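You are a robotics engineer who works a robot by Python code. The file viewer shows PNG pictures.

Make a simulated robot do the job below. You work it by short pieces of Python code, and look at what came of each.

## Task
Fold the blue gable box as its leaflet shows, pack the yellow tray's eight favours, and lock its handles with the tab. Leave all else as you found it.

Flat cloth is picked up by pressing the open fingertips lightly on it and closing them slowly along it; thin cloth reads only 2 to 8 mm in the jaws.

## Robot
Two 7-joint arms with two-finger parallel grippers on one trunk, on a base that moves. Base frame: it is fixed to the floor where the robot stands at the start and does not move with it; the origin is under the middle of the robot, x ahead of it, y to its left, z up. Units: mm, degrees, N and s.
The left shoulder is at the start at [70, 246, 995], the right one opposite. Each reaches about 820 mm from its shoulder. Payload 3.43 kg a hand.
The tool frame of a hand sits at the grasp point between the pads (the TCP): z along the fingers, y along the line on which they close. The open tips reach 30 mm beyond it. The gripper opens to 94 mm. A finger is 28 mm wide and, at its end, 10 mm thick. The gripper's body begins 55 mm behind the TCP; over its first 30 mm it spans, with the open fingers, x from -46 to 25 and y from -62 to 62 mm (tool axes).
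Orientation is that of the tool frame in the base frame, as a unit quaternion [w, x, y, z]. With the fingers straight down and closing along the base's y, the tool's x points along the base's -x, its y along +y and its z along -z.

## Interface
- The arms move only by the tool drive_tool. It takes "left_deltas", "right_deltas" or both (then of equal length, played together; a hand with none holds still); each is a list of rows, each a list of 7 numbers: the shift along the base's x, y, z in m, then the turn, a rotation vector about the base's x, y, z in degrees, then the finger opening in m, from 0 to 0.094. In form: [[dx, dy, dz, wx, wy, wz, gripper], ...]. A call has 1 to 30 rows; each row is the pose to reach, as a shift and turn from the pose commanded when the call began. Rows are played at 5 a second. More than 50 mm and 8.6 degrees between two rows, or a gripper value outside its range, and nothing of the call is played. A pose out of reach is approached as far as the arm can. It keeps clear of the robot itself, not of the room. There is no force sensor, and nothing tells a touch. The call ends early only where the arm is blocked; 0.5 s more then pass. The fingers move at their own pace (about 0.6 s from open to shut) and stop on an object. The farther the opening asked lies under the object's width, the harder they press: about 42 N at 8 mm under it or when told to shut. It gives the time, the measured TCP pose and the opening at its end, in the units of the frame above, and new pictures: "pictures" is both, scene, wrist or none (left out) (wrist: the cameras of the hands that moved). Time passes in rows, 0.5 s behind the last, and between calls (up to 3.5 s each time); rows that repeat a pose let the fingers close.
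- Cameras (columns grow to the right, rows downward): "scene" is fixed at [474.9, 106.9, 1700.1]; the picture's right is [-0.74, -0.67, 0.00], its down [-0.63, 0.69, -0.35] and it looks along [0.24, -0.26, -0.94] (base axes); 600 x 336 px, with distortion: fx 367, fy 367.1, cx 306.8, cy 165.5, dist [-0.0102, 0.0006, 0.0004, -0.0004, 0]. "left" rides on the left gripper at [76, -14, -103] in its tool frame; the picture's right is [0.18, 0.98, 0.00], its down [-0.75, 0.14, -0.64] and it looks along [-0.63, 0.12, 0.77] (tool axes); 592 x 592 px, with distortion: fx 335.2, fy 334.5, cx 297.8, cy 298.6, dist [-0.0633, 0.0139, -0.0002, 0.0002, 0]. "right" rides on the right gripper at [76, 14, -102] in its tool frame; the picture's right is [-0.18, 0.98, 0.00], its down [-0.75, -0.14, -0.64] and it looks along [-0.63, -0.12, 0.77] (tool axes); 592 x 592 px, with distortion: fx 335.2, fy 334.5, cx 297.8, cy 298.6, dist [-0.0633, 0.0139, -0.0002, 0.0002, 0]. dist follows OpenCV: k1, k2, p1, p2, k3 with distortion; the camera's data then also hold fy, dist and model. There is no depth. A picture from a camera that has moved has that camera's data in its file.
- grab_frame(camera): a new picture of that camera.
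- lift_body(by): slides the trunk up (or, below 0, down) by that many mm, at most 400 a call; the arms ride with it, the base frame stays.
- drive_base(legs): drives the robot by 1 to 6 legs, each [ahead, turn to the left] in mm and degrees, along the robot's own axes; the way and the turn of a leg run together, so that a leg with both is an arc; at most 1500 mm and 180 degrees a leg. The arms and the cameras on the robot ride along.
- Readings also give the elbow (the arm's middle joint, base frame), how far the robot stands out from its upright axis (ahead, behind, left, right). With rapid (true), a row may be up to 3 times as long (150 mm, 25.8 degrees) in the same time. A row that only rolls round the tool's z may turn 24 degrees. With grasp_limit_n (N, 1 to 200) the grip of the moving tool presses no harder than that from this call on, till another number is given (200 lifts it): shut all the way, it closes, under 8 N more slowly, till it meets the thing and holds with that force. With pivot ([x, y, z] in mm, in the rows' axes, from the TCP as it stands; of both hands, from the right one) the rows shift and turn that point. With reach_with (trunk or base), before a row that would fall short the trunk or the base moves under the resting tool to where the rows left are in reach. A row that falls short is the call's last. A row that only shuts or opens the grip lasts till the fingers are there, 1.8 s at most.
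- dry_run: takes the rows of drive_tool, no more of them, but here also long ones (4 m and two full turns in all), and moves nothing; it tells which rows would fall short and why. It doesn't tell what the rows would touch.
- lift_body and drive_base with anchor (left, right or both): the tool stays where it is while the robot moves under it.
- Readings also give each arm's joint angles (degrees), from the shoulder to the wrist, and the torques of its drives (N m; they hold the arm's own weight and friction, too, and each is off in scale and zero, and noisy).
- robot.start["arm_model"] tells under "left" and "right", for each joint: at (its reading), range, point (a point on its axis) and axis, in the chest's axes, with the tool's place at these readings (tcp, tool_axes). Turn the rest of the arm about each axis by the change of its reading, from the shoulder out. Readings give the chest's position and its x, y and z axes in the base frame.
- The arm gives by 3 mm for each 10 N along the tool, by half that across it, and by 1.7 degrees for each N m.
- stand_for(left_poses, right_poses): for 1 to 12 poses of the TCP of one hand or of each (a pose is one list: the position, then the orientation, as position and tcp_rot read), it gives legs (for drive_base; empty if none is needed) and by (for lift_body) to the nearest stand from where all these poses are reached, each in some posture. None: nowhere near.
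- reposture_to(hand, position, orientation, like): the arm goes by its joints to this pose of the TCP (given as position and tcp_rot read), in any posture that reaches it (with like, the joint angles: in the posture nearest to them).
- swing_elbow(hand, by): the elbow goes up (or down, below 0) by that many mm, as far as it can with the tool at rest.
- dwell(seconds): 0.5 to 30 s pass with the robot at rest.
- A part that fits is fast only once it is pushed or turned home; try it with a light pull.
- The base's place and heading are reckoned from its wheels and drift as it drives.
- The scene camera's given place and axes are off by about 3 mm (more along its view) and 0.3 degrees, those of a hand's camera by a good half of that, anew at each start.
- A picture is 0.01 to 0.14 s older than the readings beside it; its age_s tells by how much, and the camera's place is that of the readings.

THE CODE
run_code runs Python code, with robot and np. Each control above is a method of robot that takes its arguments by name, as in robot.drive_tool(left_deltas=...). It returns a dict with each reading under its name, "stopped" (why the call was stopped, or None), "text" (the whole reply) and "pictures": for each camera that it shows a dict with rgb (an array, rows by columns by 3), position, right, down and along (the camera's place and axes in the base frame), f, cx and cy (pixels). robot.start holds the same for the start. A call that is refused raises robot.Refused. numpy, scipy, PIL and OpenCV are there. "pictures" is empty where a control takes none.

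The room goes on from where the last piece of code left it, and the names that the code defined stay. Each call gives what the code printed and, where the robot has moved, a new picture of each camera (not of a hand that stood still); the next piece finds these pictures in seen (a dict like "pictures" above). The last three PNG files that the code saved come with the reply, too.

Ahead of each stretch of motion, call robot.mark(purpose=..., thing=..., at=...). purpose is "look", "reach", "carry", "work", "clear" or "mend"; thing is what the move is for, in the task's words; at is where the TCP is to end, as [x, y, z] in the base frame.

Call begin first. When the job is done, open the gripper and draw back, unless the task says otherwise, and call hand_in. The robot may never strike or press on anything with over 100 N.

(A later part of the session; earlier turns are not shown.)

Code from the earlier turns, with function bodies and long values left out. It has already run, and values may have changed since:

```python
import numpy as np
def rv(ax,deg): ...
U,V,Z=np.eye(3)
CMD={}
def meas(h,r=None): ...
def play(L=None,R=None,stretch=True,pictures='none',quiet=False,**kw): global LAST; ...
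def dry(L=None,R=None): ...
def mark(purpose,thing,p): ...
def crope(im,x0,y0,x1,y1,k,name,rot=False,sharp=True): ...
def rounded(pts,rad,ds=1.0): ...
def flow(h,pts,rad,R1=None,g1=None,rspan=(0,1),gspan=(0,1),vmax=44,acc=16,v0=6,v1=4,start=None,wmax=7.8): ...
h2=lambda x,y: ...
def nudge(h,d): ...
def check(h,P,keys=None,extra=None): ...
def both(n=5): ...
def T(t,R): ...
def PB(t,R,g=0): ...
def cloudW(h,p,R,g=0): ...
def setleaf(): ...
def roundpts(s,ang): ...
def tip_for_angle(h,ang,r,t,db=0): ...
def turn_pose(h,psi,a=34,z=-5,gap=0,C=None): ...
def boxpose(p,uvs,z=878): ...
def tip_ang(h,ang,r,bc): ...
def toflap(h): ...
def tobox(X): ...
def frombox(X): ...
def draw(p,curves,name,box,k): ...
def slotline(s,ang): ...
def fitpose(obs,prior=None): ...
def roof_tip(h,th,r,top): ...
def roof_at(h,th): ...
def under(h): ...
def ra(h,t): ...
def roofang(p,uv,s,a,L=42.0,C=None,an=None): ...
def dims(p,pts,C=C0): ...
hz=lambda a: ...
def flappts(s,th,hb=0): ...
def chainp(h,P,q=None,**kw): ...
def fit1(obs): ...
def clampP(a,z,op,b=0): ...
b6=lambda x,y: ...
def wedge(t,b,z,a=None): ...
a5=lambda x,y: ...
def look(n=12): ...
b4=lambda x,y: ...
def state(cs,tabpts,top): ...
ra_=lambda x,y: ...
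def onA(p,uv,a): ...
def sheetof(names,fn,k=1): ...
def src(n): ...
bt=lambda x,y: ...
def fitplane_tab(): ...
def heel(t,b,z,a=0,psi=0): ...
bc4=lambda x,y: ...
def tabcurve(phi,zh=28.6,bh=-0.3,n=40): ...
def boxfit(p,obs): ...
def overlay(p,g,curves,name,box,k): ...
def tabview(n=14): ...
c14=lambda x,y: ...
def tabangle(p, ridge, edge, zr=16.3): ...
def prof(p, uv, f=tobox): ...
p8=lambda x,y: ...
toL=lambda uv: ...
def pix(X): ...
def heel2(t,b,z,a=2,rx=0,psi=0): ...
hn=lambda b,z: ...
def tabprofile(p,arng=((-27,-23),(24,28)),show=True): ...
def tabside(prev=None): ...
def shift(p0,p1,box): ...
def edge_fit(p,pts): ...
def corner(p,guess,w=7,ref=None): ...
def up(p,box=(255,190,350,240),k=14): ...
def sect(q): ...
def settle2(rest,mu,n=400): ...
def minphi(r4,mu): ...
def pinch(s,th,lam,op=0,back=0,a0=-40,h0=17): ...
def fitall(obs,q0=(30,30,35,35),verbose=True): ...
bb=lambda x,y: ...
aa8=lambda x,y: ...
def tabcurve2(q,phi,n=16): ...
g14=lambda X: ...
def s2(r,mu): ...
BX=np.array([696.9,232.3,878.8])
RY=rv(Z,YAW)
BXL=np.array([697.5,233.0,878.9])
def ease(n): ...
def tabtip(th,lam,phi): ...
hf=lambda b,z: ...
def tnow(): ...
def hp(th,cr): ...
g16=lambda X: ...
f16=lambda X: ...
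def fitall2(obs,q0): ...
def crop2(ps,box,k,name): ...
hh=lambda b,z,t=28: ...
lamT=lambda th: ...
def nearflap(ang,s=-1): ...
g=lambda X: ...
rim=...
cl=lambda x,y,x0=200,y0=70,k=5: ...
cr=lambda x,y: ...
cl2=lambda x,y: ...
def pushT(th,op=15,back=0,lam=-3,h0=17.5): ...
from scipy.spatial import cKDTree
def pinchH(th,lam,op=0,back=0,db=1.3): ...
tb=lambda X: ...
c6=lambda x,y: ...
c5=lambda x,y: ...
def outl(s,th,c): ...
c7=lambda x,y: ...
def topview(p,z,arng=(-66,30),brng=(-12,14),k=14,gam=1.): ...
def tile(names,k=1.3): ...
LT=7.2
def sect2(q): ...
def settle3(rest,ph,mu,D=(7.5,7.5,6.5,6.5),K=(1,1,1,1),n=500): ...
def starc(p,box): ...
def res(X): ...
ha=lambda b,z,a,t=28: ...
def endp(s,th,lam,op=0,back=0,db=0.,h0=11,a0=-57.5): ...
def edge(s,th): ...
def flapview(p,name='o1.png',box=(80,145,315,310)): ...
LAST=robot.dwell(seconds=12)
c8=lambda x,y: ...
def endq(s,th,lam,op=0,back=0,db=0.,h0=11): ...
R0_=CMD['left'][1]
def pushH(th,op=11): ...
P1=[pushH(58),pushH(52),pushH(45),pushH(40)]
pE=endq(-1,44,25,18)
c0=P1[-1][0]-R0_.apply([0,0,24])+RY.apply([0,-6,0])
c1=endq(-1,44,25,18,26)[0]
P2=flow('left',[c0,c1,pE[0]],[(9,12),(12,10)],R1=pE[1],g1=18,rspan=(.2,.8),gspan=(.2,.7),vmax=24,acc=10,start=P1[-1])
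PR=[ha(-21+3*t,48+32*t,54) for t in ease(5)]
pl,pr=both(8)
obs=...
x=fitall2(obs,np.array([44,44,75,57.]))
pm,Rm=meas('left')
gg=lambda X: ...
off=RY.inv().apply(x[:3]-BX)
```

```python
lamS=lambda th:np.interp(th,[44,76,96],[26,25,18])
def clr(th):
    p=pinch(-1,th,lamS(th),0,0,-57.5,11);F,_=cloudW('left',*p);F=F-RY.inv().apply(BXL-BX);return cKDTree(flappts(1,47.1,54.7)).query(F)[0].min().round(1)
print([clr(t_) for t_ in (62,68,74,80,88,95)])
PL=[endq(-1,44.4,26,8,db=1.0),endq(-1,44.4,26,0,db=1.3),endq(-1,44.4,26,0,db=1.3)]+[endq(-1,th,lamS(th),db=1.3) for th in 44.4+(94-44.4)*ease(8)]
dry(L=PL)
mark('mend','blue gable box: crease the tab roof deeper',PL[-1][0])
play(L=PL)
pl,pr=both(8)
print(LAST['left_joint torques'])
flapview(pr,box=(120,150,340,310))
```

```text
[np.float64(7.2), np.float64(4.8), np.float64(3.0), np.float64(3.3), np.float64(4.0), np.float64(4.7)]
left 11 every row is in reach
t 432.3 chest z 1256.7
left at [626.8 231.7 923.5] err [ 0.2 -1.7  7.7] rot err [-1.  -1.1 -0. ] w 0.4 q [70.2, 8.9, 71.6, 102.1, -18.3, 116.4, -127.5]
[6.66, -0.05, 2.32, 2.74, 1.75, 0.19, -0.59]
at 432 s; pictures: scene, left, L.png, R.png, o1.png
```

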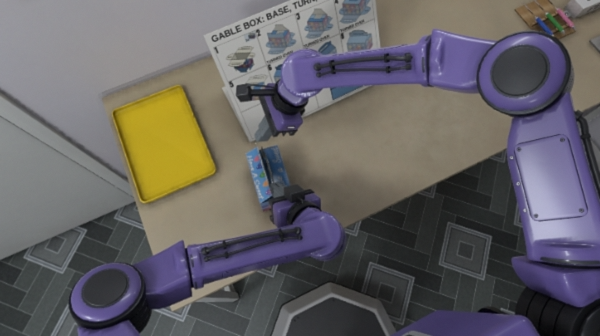

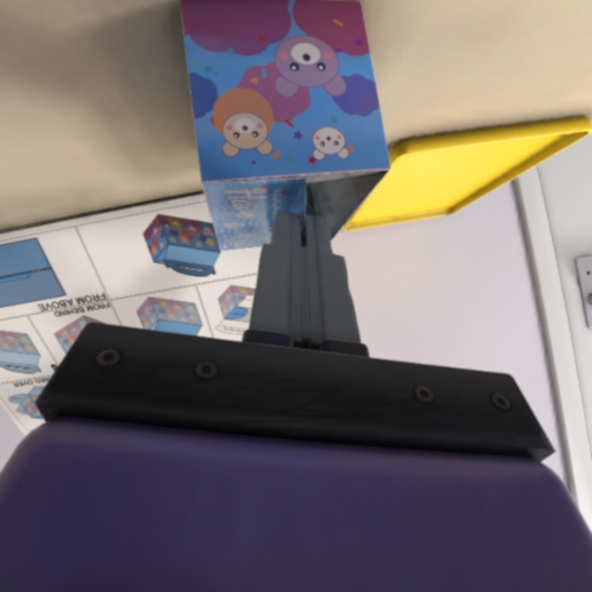

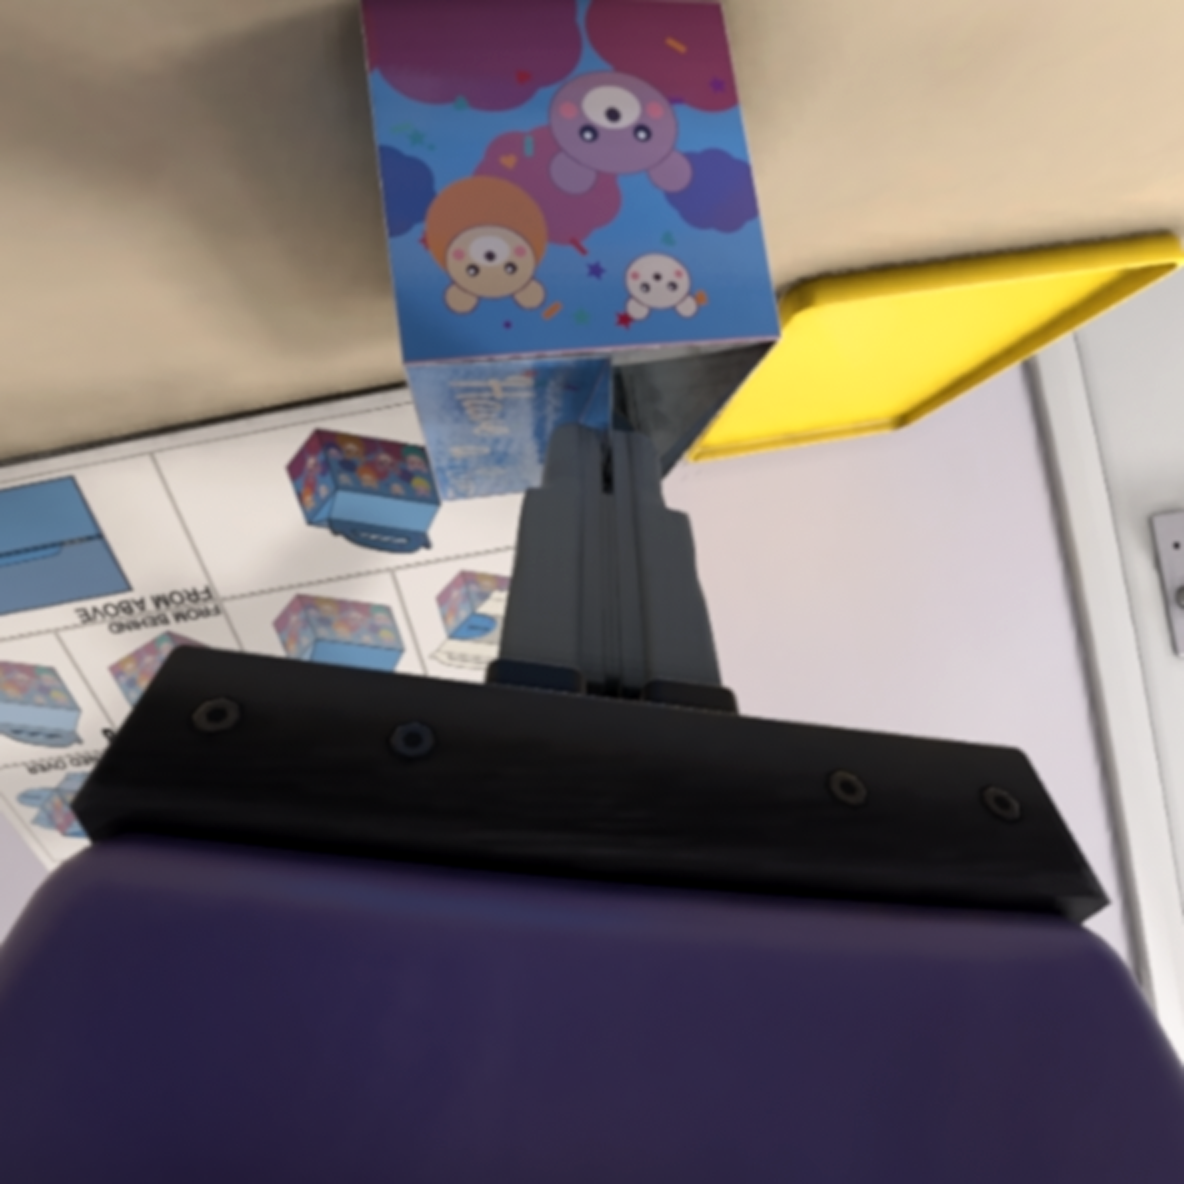

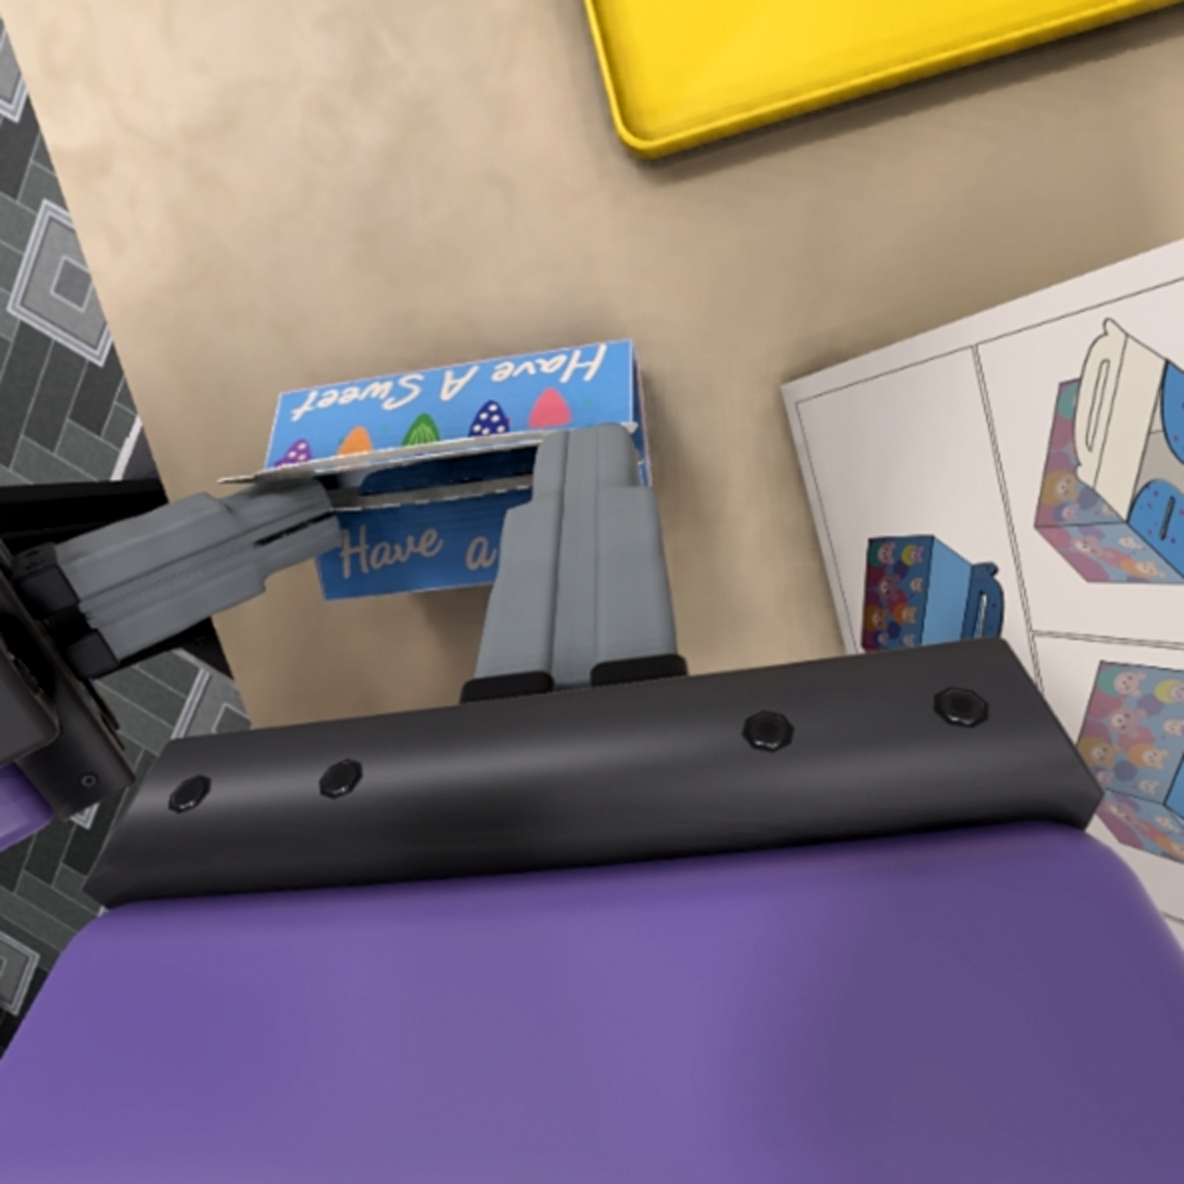

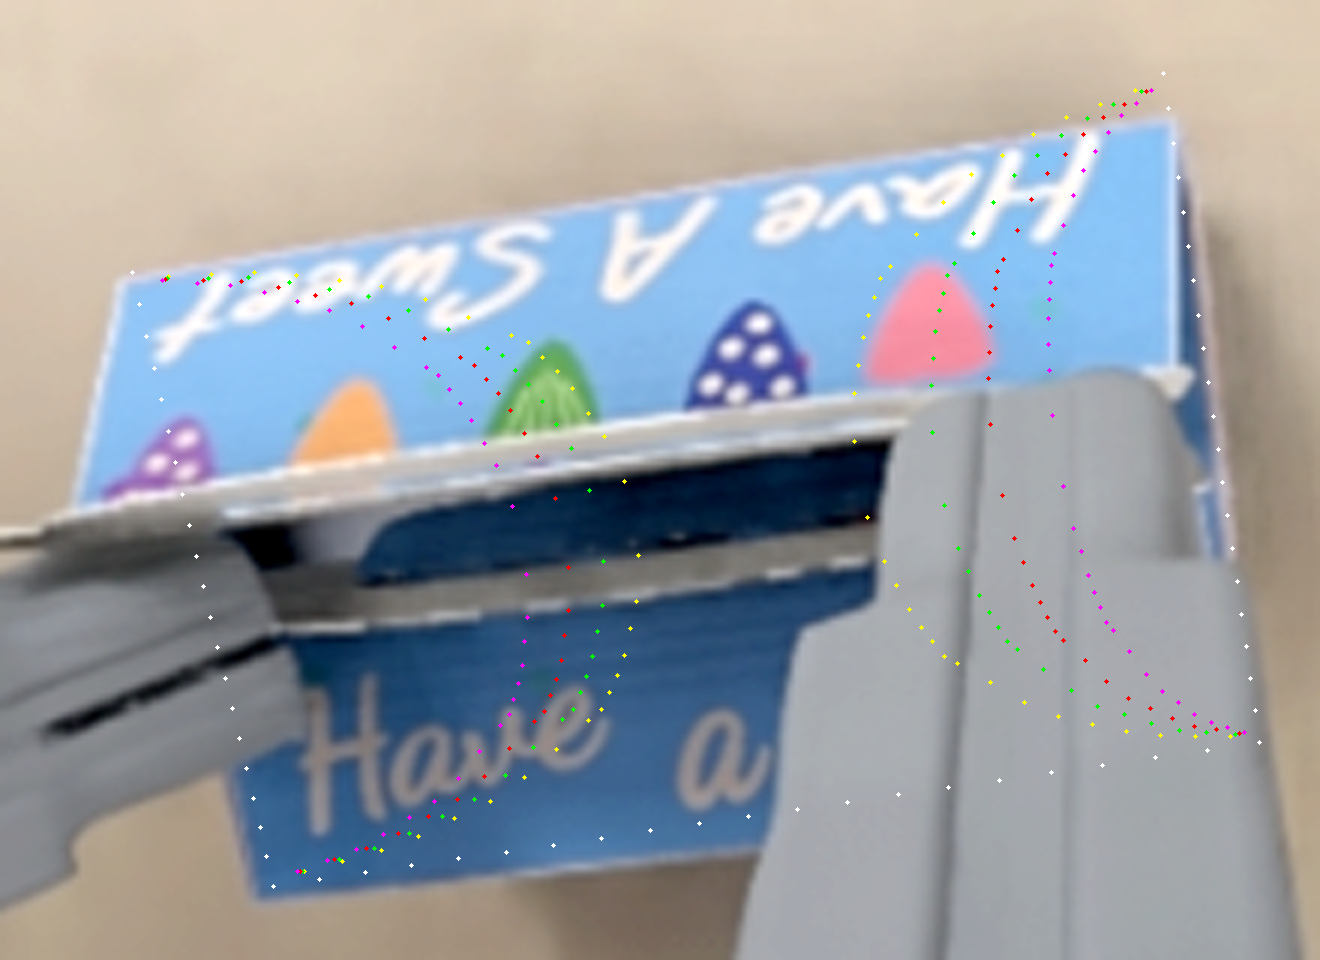

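```python
import inspect
P=[endq(-1,th,lamS(th),db=1.3) for th in 94+(76-94)*ease(4)]
mark('mend','gable box tab roof',P[-1][0])
play(L=P)
pl,pr=both(5)
print(LAST['text'][:1500])
```

```text
t 433.6 chest z 1255.0
left at [626.  226.  929.5] err [-0.  -2.   2.3] rot err [-0.5 -0.7 -0.9] w 0.3 q [73.3, 4.6, 69.4, 99.7, -17.1, 122.1, -133.3]
time_s: 433.6
left_position: [665.2, -21.5, 929.5]
left_tcp_rot: [0.416, 0.296, 0.854, 0.099]
left_width: 0.3
left_joint angles: [73.3, 4.6, 69.4, 99.7, -17.1, 122.1, -133.3]
left_joint torques: [12.06, -1.17, 6.32, 2.29, 0.16, 0.26, -0.06]
left_elbow: [667.5, 272.6, 1160.7]
right_position: [770.1, -84.4, 992.3]
right_tcp_rot: [-0.127, 0.827, 0.506, 0.209]
right_width: 0.1
right_joint angles: [110.4, 19.5, 42.7, 81.2, -18.3, -44.3, 130.1]
right_joint torques: [17.26, 1.04, 6.97, -5.36, 0.27, 0.28, 0.03]
right_elbow: [455.6, -251.6, 1332.4]
left joints allow a turn about the tool's z of: [80.0, -350.0]
trunk travel left (down, up): [-836.0, 4.0]
robot x, y, heading: [256.4, 171.2, -21.6]
stands out: [621.0, 272.0, 312.0, 403.0]
chest position: [258.7, 174.1, 1255.0]
chest axes: [[0.9294, -0.369, 0.0003], [0.369, 0.9294, 0.0004], [-0.0004, -0.0002, 1.0]]
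at 434 s; pictures: scene, left, L.png, R.png
```

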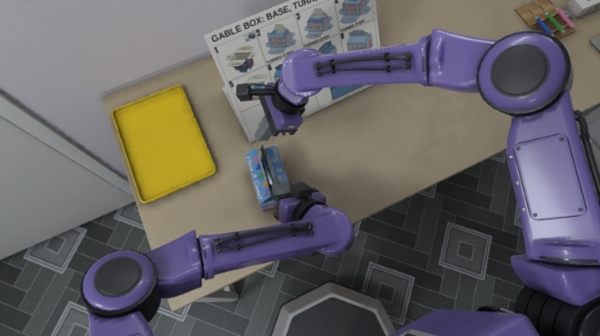

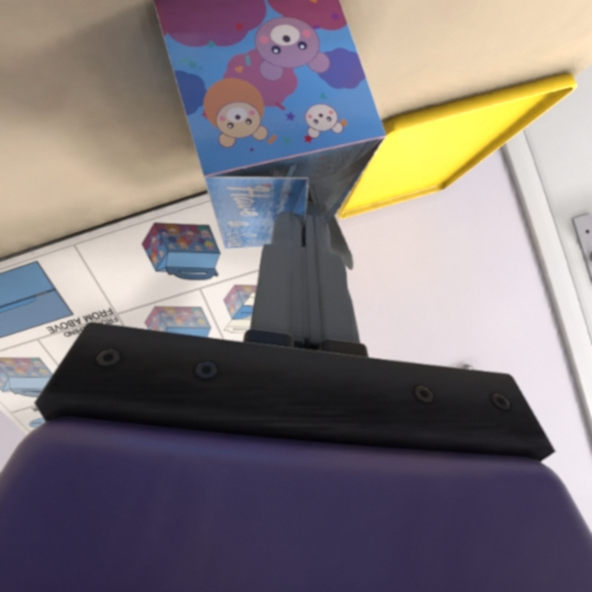

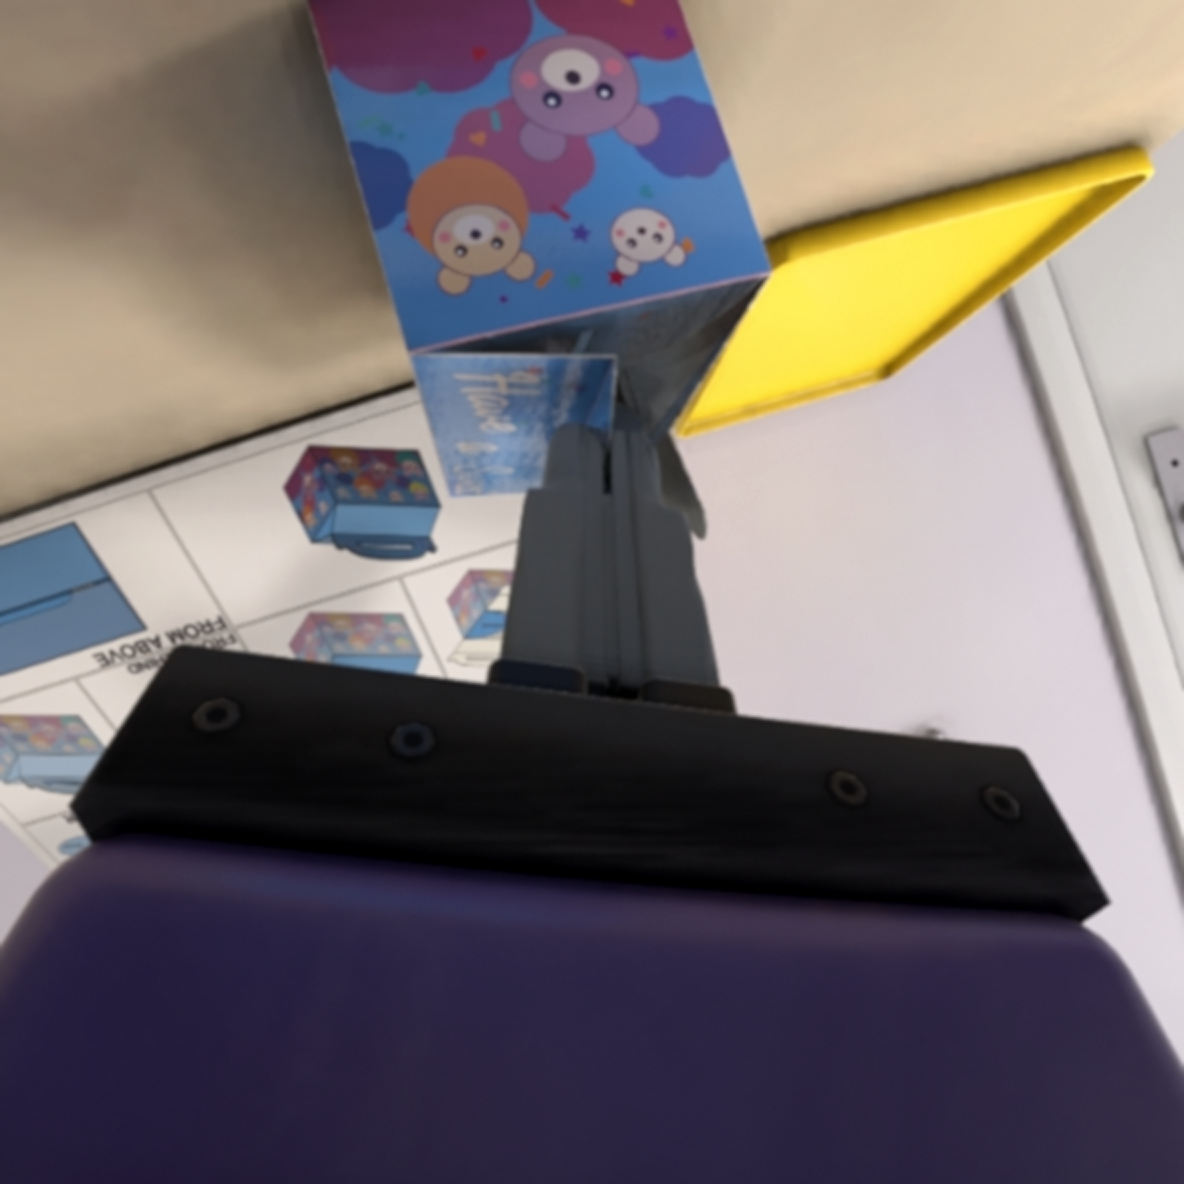

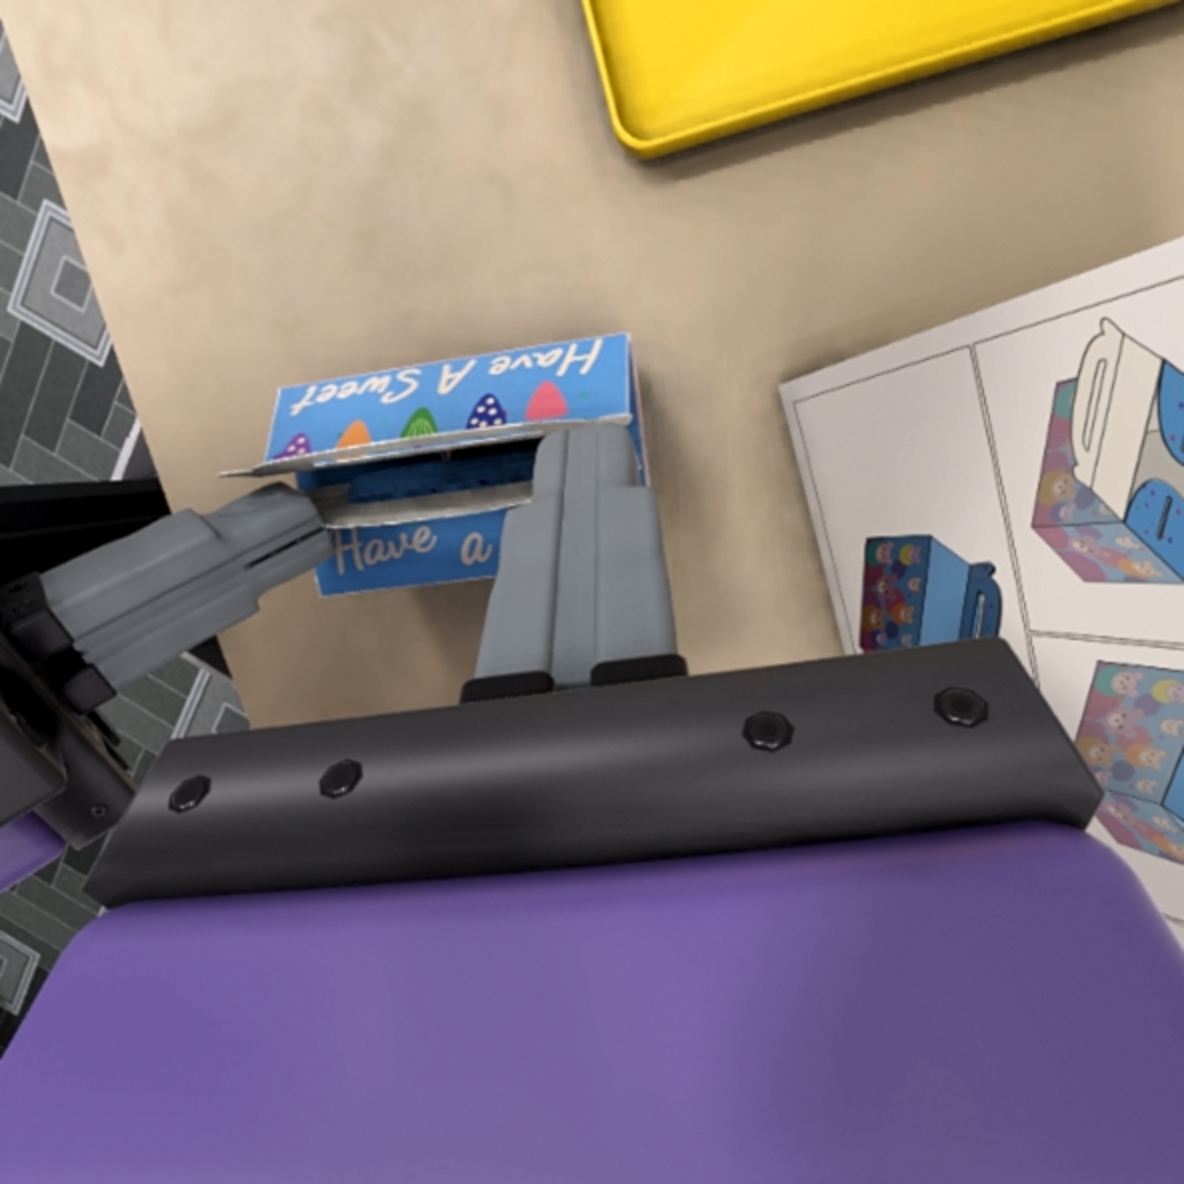

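```python
crope(pl['rgb'],190,120,400,290,6,'a.png')
crope(pr['rgb'],95,150,335,310,5,'b.png')
print(meas('left'), CMD['left'][0])
```

```text
(array([626. , 226. , 929.5]), Rotation.from_matrix(array([[-0.7,  0.1,  0.7],
                            [ 0.4,  0.9,  0.2],
                            [-0.7,  0.4, -0.6]]))) [626.  228.  927.2]
at 434 s; pictures: a.png, b.png
```

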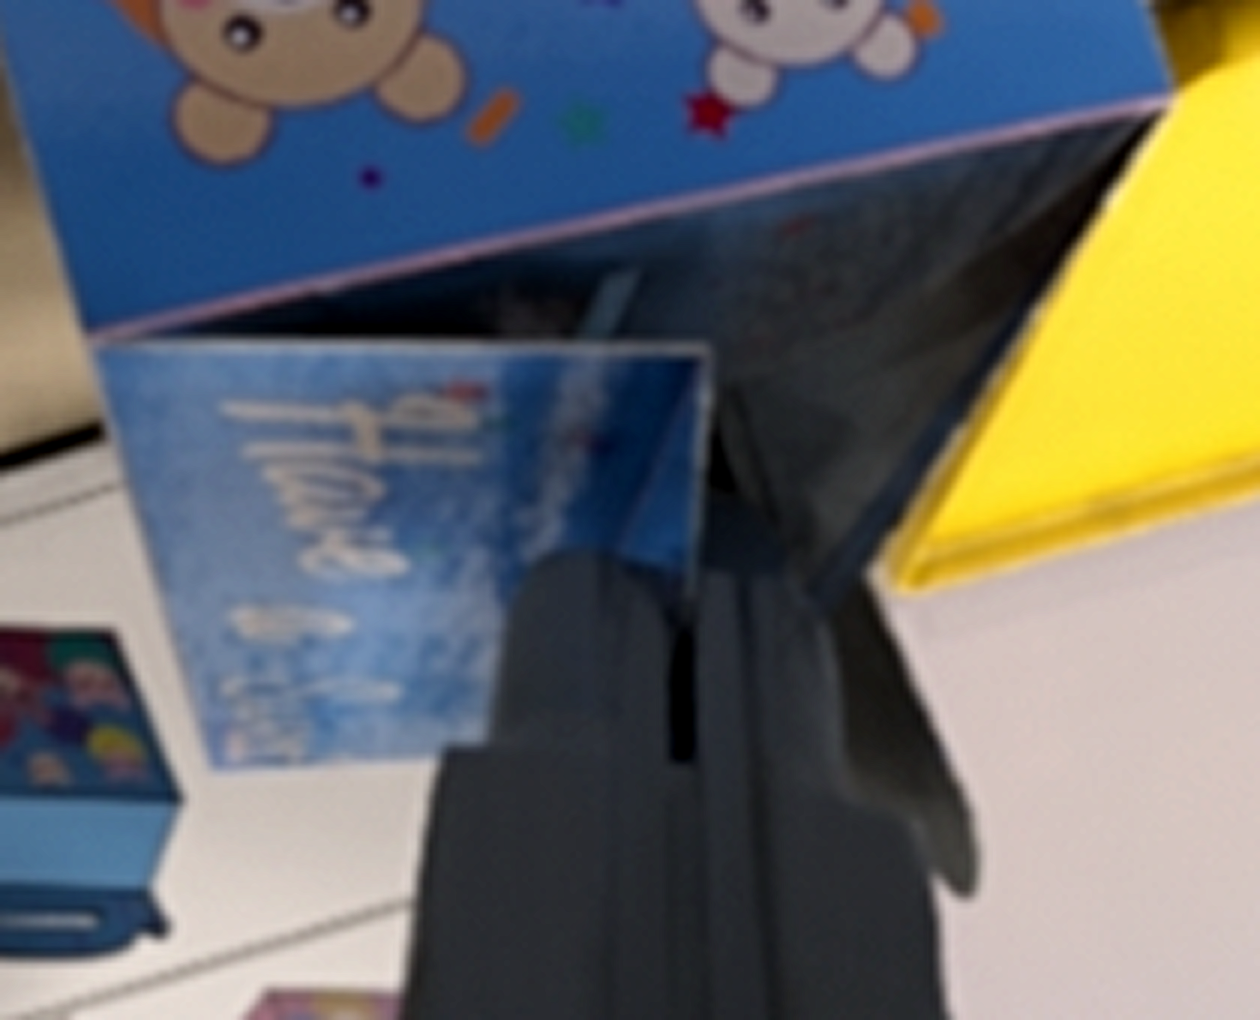

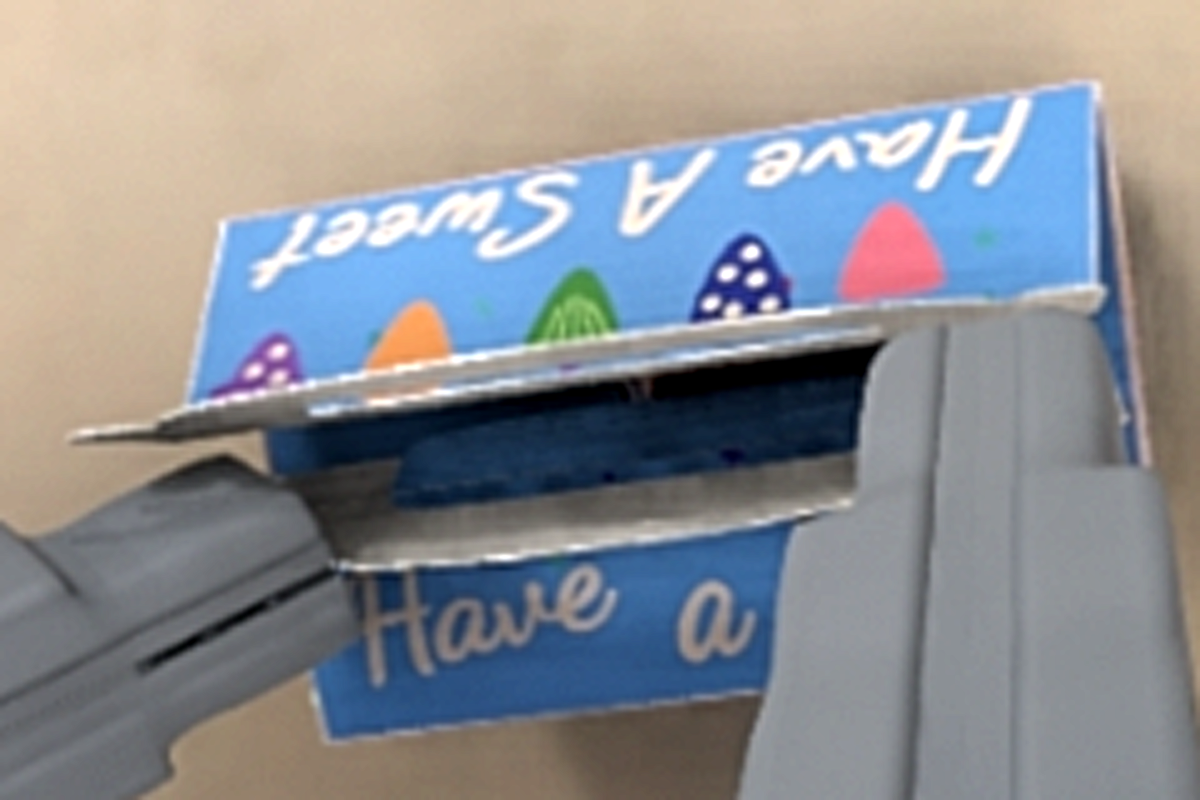

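```python
cL=lambda X,Y:cl(X,Y,190,120,6);cR=lambda X,Y:cl(X,Y,95,150,5)
obs=[(pl,('box',-63.6,-38.75,0),cL(88,340)),(pl,('box',-63.6,38.75,0),cL(1172,100)),(pl,('box',63.6,-38.75,0),cL(212,770)),
(pl,('h',-1,-60.7,0),cL(708,347)),
(pr,('box',63.6,38.75,0),cR(1099,82)),(pr,('box',-63.6,38.75,0),cR(222,220)),(pr,('box',-63.6,-38.75,0),cR(328,741)),
(pl,('h',1,-60.7,0),cL(818,605))]
x=fitall2(obs,np.array([76,45,100,55]))
Q=rv(Z,x[3])*rv(U,x[8])*rv(V,x[9])
g=lambda X:x[:3]+Q.apply(X)
def ridge(s,th): t=np.radians(th);return np.array([[a_,s*(38.75-42*np.sin(t)),42*np.cos(t)] for a_ in np.linspace(-60.7,60.7,25)])
cu=[(outl(1,x[5],55),(255,0,0)),(ridge(1,x[5]),(255,255,0)),(ridge(-1,x[4]),(0,255,0)),(rim,(255,255,255))]
overlay(pl,g,cu,'a.png',(190,120,400,290),6);overlay(pr,g,cu,'b.png',(95,150,335,310),5)
```

```text
box [695.3 233.8 880.1  -6.9] roll,pitch [1.  0.3] roofs [78.7 51.1] creases [100.  55.] sd [ 0.4  0.4 60.  60.   0.3  0.3] cams [0.3, 0.2, -0.0, -0.0, 0.0, -0.1, -0.3, -0.2, -0.1, -0.0, 0.0, 0.2] max 5.6
at 434 s; pictures: a.png, b.png
```

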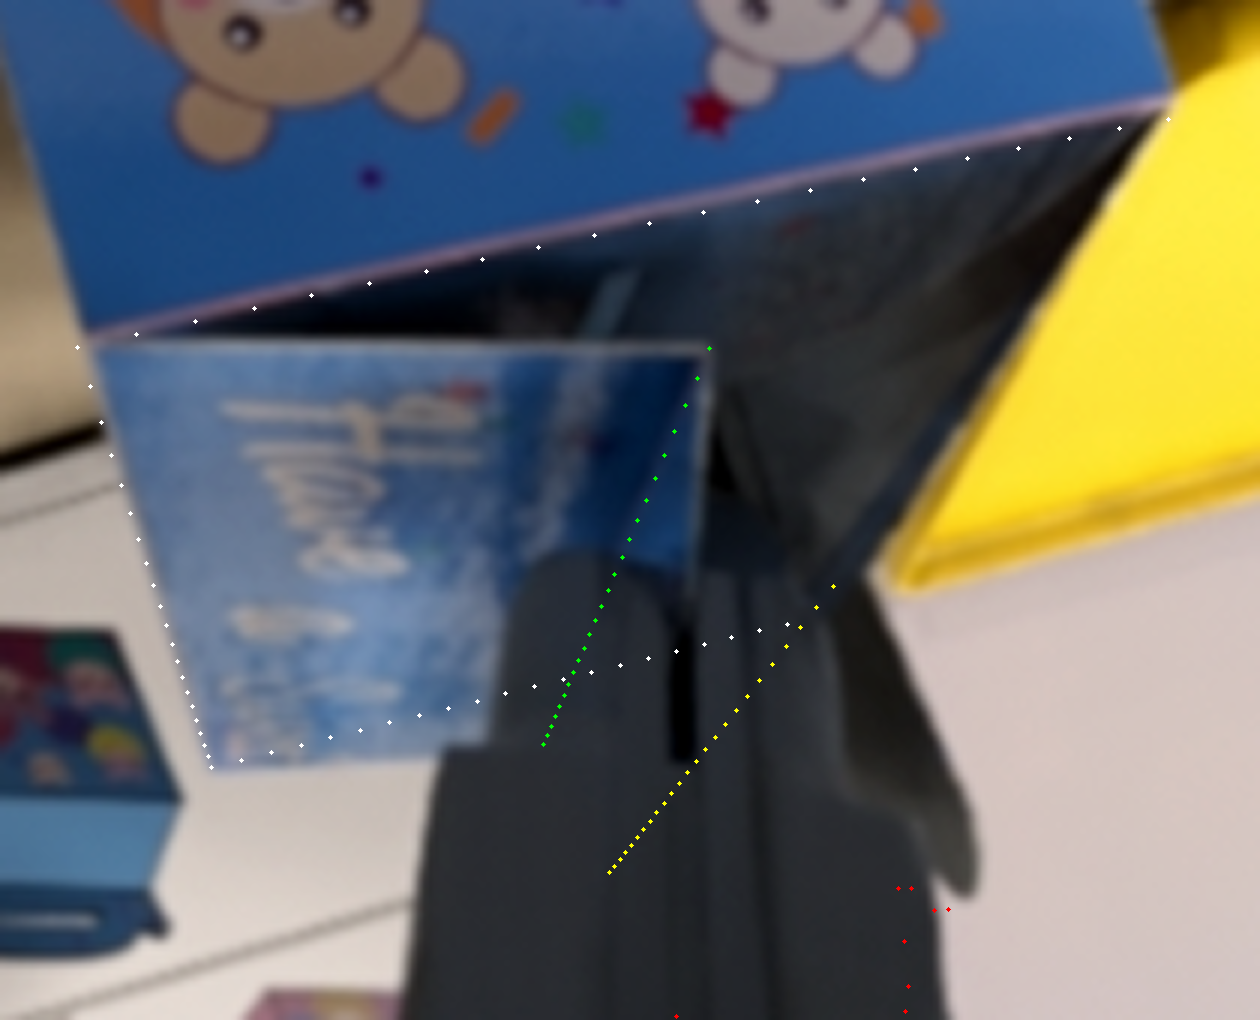

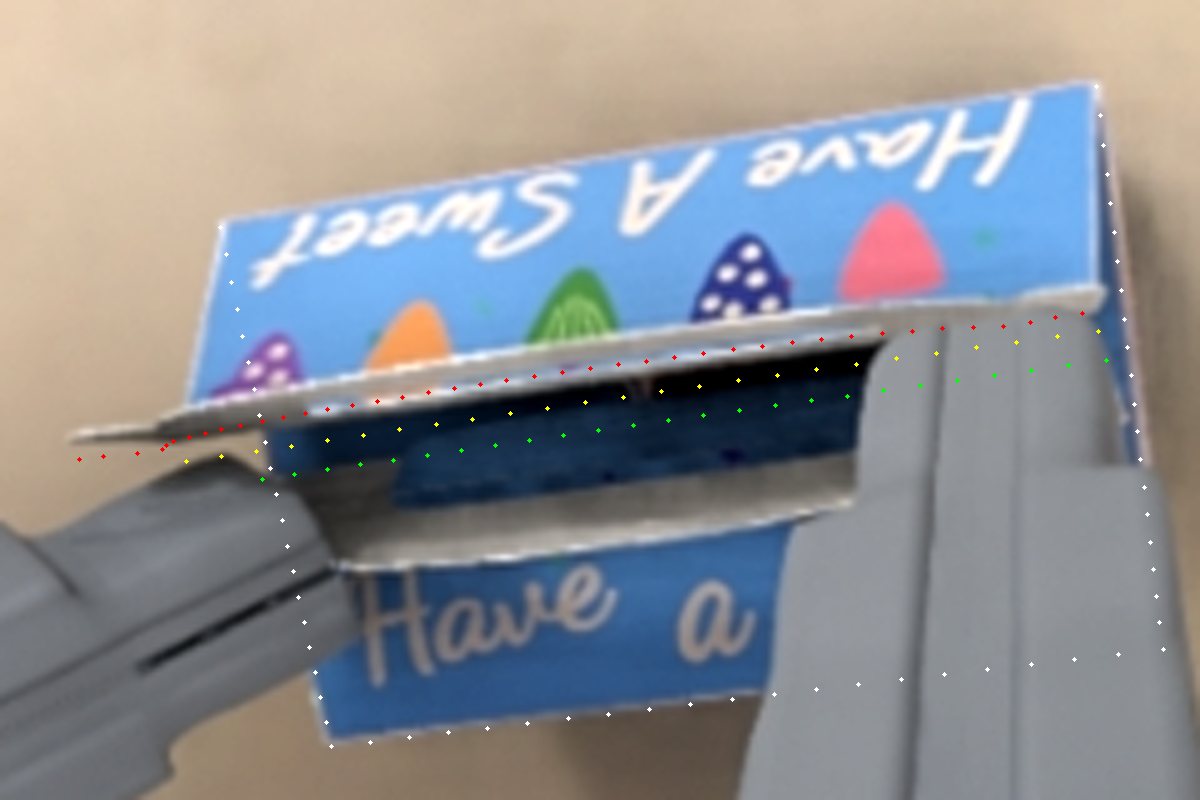

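```python
print(LT)
for rt,rh in ((51,53),(52,53)):
  for ct in (38,44,48,52,56,60,69):
    print(rt,rh,ct,48.5,[settle3([rt,rh,ct,48.5],106,mu) for mu in (.3,.8)])
for ch in (40,44,52,56):
    print(ch,[settle3([51.5,53,ct,ch],106,.6) for ct in (44,50,56)])
```

```text
7.2
51 53 38 48.5 ['56/58 46/57 out 1.2 h 10.4 gap 7.2 past 1.2', '56/59 47/58 out 1.5 h 10.2 gap 6.8 past 1.6']
51 53 44 48.5 ['57/59 51/56 out 2.0 h 10.2 gap 6.2 past 2.0', '58/59 52/56 out 2.1 h 10.0 gap 6.1 past 2.1']
51 53 48 48.5 ['58/60 55/55 out 2.6 h 10.6 gap 5.5 past 2.4', '58/60 55/55 out 2.5 h 10.3 gap 5.5 past 2.5']
51 53 52 48.5 ['59/61 59/55 out 2.6 h 11.1 gap 5.1 past 2.3', '59/61 59/55 out 2.6 h 11.1 gap 5.1 past 2.3']
51 53 56 48.5 ['59/61 63/55 out 2.0 h 11.6 gap 5.1 past 1.6', '59/61 63/55 out 2.0 h 11.6 gap 5.1 past 1.6']
51 53 60 48.5 ['59/61 66/55 out 1.3 h 12.0 gap 5.1 past 0.9', '59/61 66/55 out 1.3 h 12.0 gap 5.1 past 0.9']
51 53 69 48.5 ['59/61 66/55 out 1.3 h 12.0 gap 5.1 past 0.9', '59/61 66/55 out 1.3 h 12.0 gap 5.1 past 0.9']
52 53 38 48.5 ['56/58 47/57 out 1.3 h 10.3 gap 7.0 past 1.4', '57/59 48/58 out 1.8 h 10.1 gap 6.4 past 1.8']
52 53 44 48.5 ['58/59 52/56 out 2.1 h 10.0 gap 6.1 past 2.2', '58/59 52/57 out 2.3 h 10.0 gap 5.8 past 2.4']
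52 53 48 48.5 ['59/59 55/56 out 2.6 h 9.9 gap 5.4 past 2.7', '59/60 55/56 out 2.6 h 9.8 gap 5.3 past 2.7']
52 53 52 48.5 ['60/61 59/55 out 3.1 h 10.3 gap 4.7 past 3.0', '60/61 59/55 out 3.1 h 10.3 gap 4.7 past 3.0']
52 53 56 48.5 ['60/61 63/55 out 2.4 h 10.8 gap 4.7 past 2.3', '60/61 63/55 out 2.4 h 10.8 gap 4.7 past 2.3']
52 53 60 48.5 ['60/61 66/55 out 1.8 h 11.3 gap 4.7 past 1.6', '60/61 66/55 out 1.8 h 11.3 gap 4.7 past 1.6']
52 53 69 48.5 ['60/61 66/55 out 1.8 h 11.3 gap 4.7 past 1.6', '60/61 66/55 out 1.8 h 11.3 gap 4.7 past 1.6']
40 ['56/57 53/49 out 1.1 h 10.4 gap 7.5 past 1.1', '57/58 58/48 out 1.8 h 10.1 gap 6.6 past 1.9', '59/59 63/47 out 2.6 h 10.6 gap 5.6 past 2.4']
44 ['57/58 52/52 out 1.6 h 10.2 gap 6.8 past 1.6', '58/59 57/51 out 2.2 h 10.0 gap 5.9 past 2.3', '59/61 63/51 out 3.1 h 11.0 gap 4.9 past 2.7']
52 ['58/60 51/59 out 2.5 h 9.9 gap 5.5 past 2.6', '59/61 57/59 out 2.5 h 10.6 gap 4.9 past 2.4', '59/61 63/59 out 1.5 h 11.3 gap 4.9 past 1.3']
56 ['59/61 51/63 out 2.8 h 9.9 gap 4.9 past 2.9', '59/61 57/63 out 1.8 h 10.7 gap 4.9 past 1.7', '59/61 63/63 out 0.7 h 11.4 gap 4.9 past 0.6']
at 434 s; pictures: none, as the robot has not moved
```

```python
for ph in (95,106,115,125,135,145):
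    print(ph,[settle3([51.5,53,50,48.5],ph,mu) for mu in (.3,.6,1.0)])
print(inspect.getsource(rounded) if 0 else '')
print(BXL,RY.as_euler('xyz',degrees=True),x[:4],x[8:10])
# where is the pinch now in the fitted box frame?
p,R=meas('left');tip=p+R.apply([13.5,0,30]);print('pinch pt',Q.inv().apply(tip-x[:3]).round(1), 'plane normal',Q.inv().apply(R.apply([0,1,0])).round(3))
p,R,_=CMD['left'];tip=p+R.apply([13.5,0,30]);print('cmd pinch pt',Q.inv().apply(tip-x[:3]).round(1), 'plane normal',Q.inv().apply(R.apply([0,1,0])).round(3))
```

```text
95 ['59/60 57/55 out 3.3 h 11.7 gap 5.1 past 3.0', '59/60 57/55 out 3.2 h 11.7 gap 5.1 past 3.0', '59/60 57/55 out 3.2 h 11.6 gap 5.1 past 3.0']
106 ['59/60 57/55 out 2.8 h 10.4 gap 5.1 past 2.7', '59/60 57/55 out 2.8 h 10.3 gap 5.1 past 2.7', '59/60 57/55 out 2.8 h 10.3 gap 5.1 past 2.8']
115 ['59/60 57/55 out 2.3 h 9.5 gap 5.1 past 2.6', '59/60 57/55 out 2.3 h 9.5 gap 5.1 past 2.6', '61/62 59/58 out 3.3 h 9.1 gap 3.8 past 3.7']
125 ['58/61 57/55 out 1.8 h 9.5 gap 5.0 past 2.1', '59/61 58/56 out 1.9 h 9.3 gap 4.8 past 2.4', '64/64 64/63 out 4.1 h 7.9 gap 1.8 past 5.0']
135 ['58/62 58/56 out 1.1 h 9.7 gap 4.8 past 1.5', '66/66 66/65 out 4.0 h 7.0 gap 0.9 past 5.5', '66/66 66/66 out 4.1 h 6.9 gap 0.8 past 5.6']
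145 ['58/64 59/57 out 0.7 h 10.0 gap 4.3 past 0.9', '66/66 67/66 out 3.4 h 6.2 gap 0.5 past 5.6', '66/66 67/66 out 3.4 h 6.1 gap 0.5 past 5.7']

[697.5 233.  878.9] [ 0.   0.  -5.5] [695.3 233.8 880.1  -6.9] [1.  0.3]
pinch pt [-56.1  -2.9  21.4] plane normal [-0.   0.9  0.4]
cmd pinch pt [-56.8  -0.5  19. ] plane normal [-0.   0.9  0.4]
at 434 s; pictures: none, as the robot has not moved
```

```python
import types
fs=[(k,v) for k,v in globals().items() if isinstance(v,types.FunctionType) and v.__globals__ is globals()]
from collections import defaultdict
d=defaultdict(list)
for k,v in fs: d[v.__code__.co_filename].append(k)
for k in list(d)[-60:]: print(k,d[k])
```

```text
code130 ['tip_ang', 'toflap']
code136 ['tobox', 'frombox', 'draw', 'slotline']
code139 ['fitpose', 'roof_tip', 'roof_at']
code140 ['under']
code142 ['roofang']
code145 ['dims']
code146 ['hz', 'flappts']
code155 ['wedge', 'b6']
code147 ['chainp']
code152 ['fit1']
code153 ['clampP']
code158 ['look']
code159 ['b4', 'state']
code172 ['ra_', 'onA']
code174 ['sheetof']
code182 ['bt', 'fitplane_tab']
code183 ['heel']
code186 ['bc4', 'tabcurve', 'boxfit', 'overlay']
code187 ['tabview']
code188 ['c14', 'tabangle']
code193 ['prof']
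code194 ['p8', 'toL', 'pix']
code196 ['heel2']
code197 ['hn']
code198 ['tabprofile']
code201 ['tabside']
code204 ['shift']
code210 ['sect', 'settle2']
code211 ['minphi']
code212 ['pinch']
code214 ['fitall']
code215 ['bb', 'aa8', 'tabcurve2', 'g14']
code216 ['s2']
code217 ['ease', 'tabtip']
code218 ['hf']
code220 ['tnow']
code221 ['hp']
code223 ['g16', 'f16']
code224 ['fitall2']
code226 ['crop2']
code228 ['hh']
code229 ['lamT']
code230 ['nearflap']
code238 ['cl', 'cr']
code293 ['gg']
code245 ['cl2']
code246 ['pushT']
code250 ['pinchH']
code255 ['tb']
code257 ['c6']
code265 ['c7']
code270 ['topview']
code272 ['tile']
code273 ['sect2', 'settle3']
code277 ['ha']
code280 ['endp']
code284 ['flapview']
code282 ['edge']
code291 ['endq', 'pushH']
code294 ['lamS', 'clr']
at 434 s; pictures: none, as the robot has not moved
```

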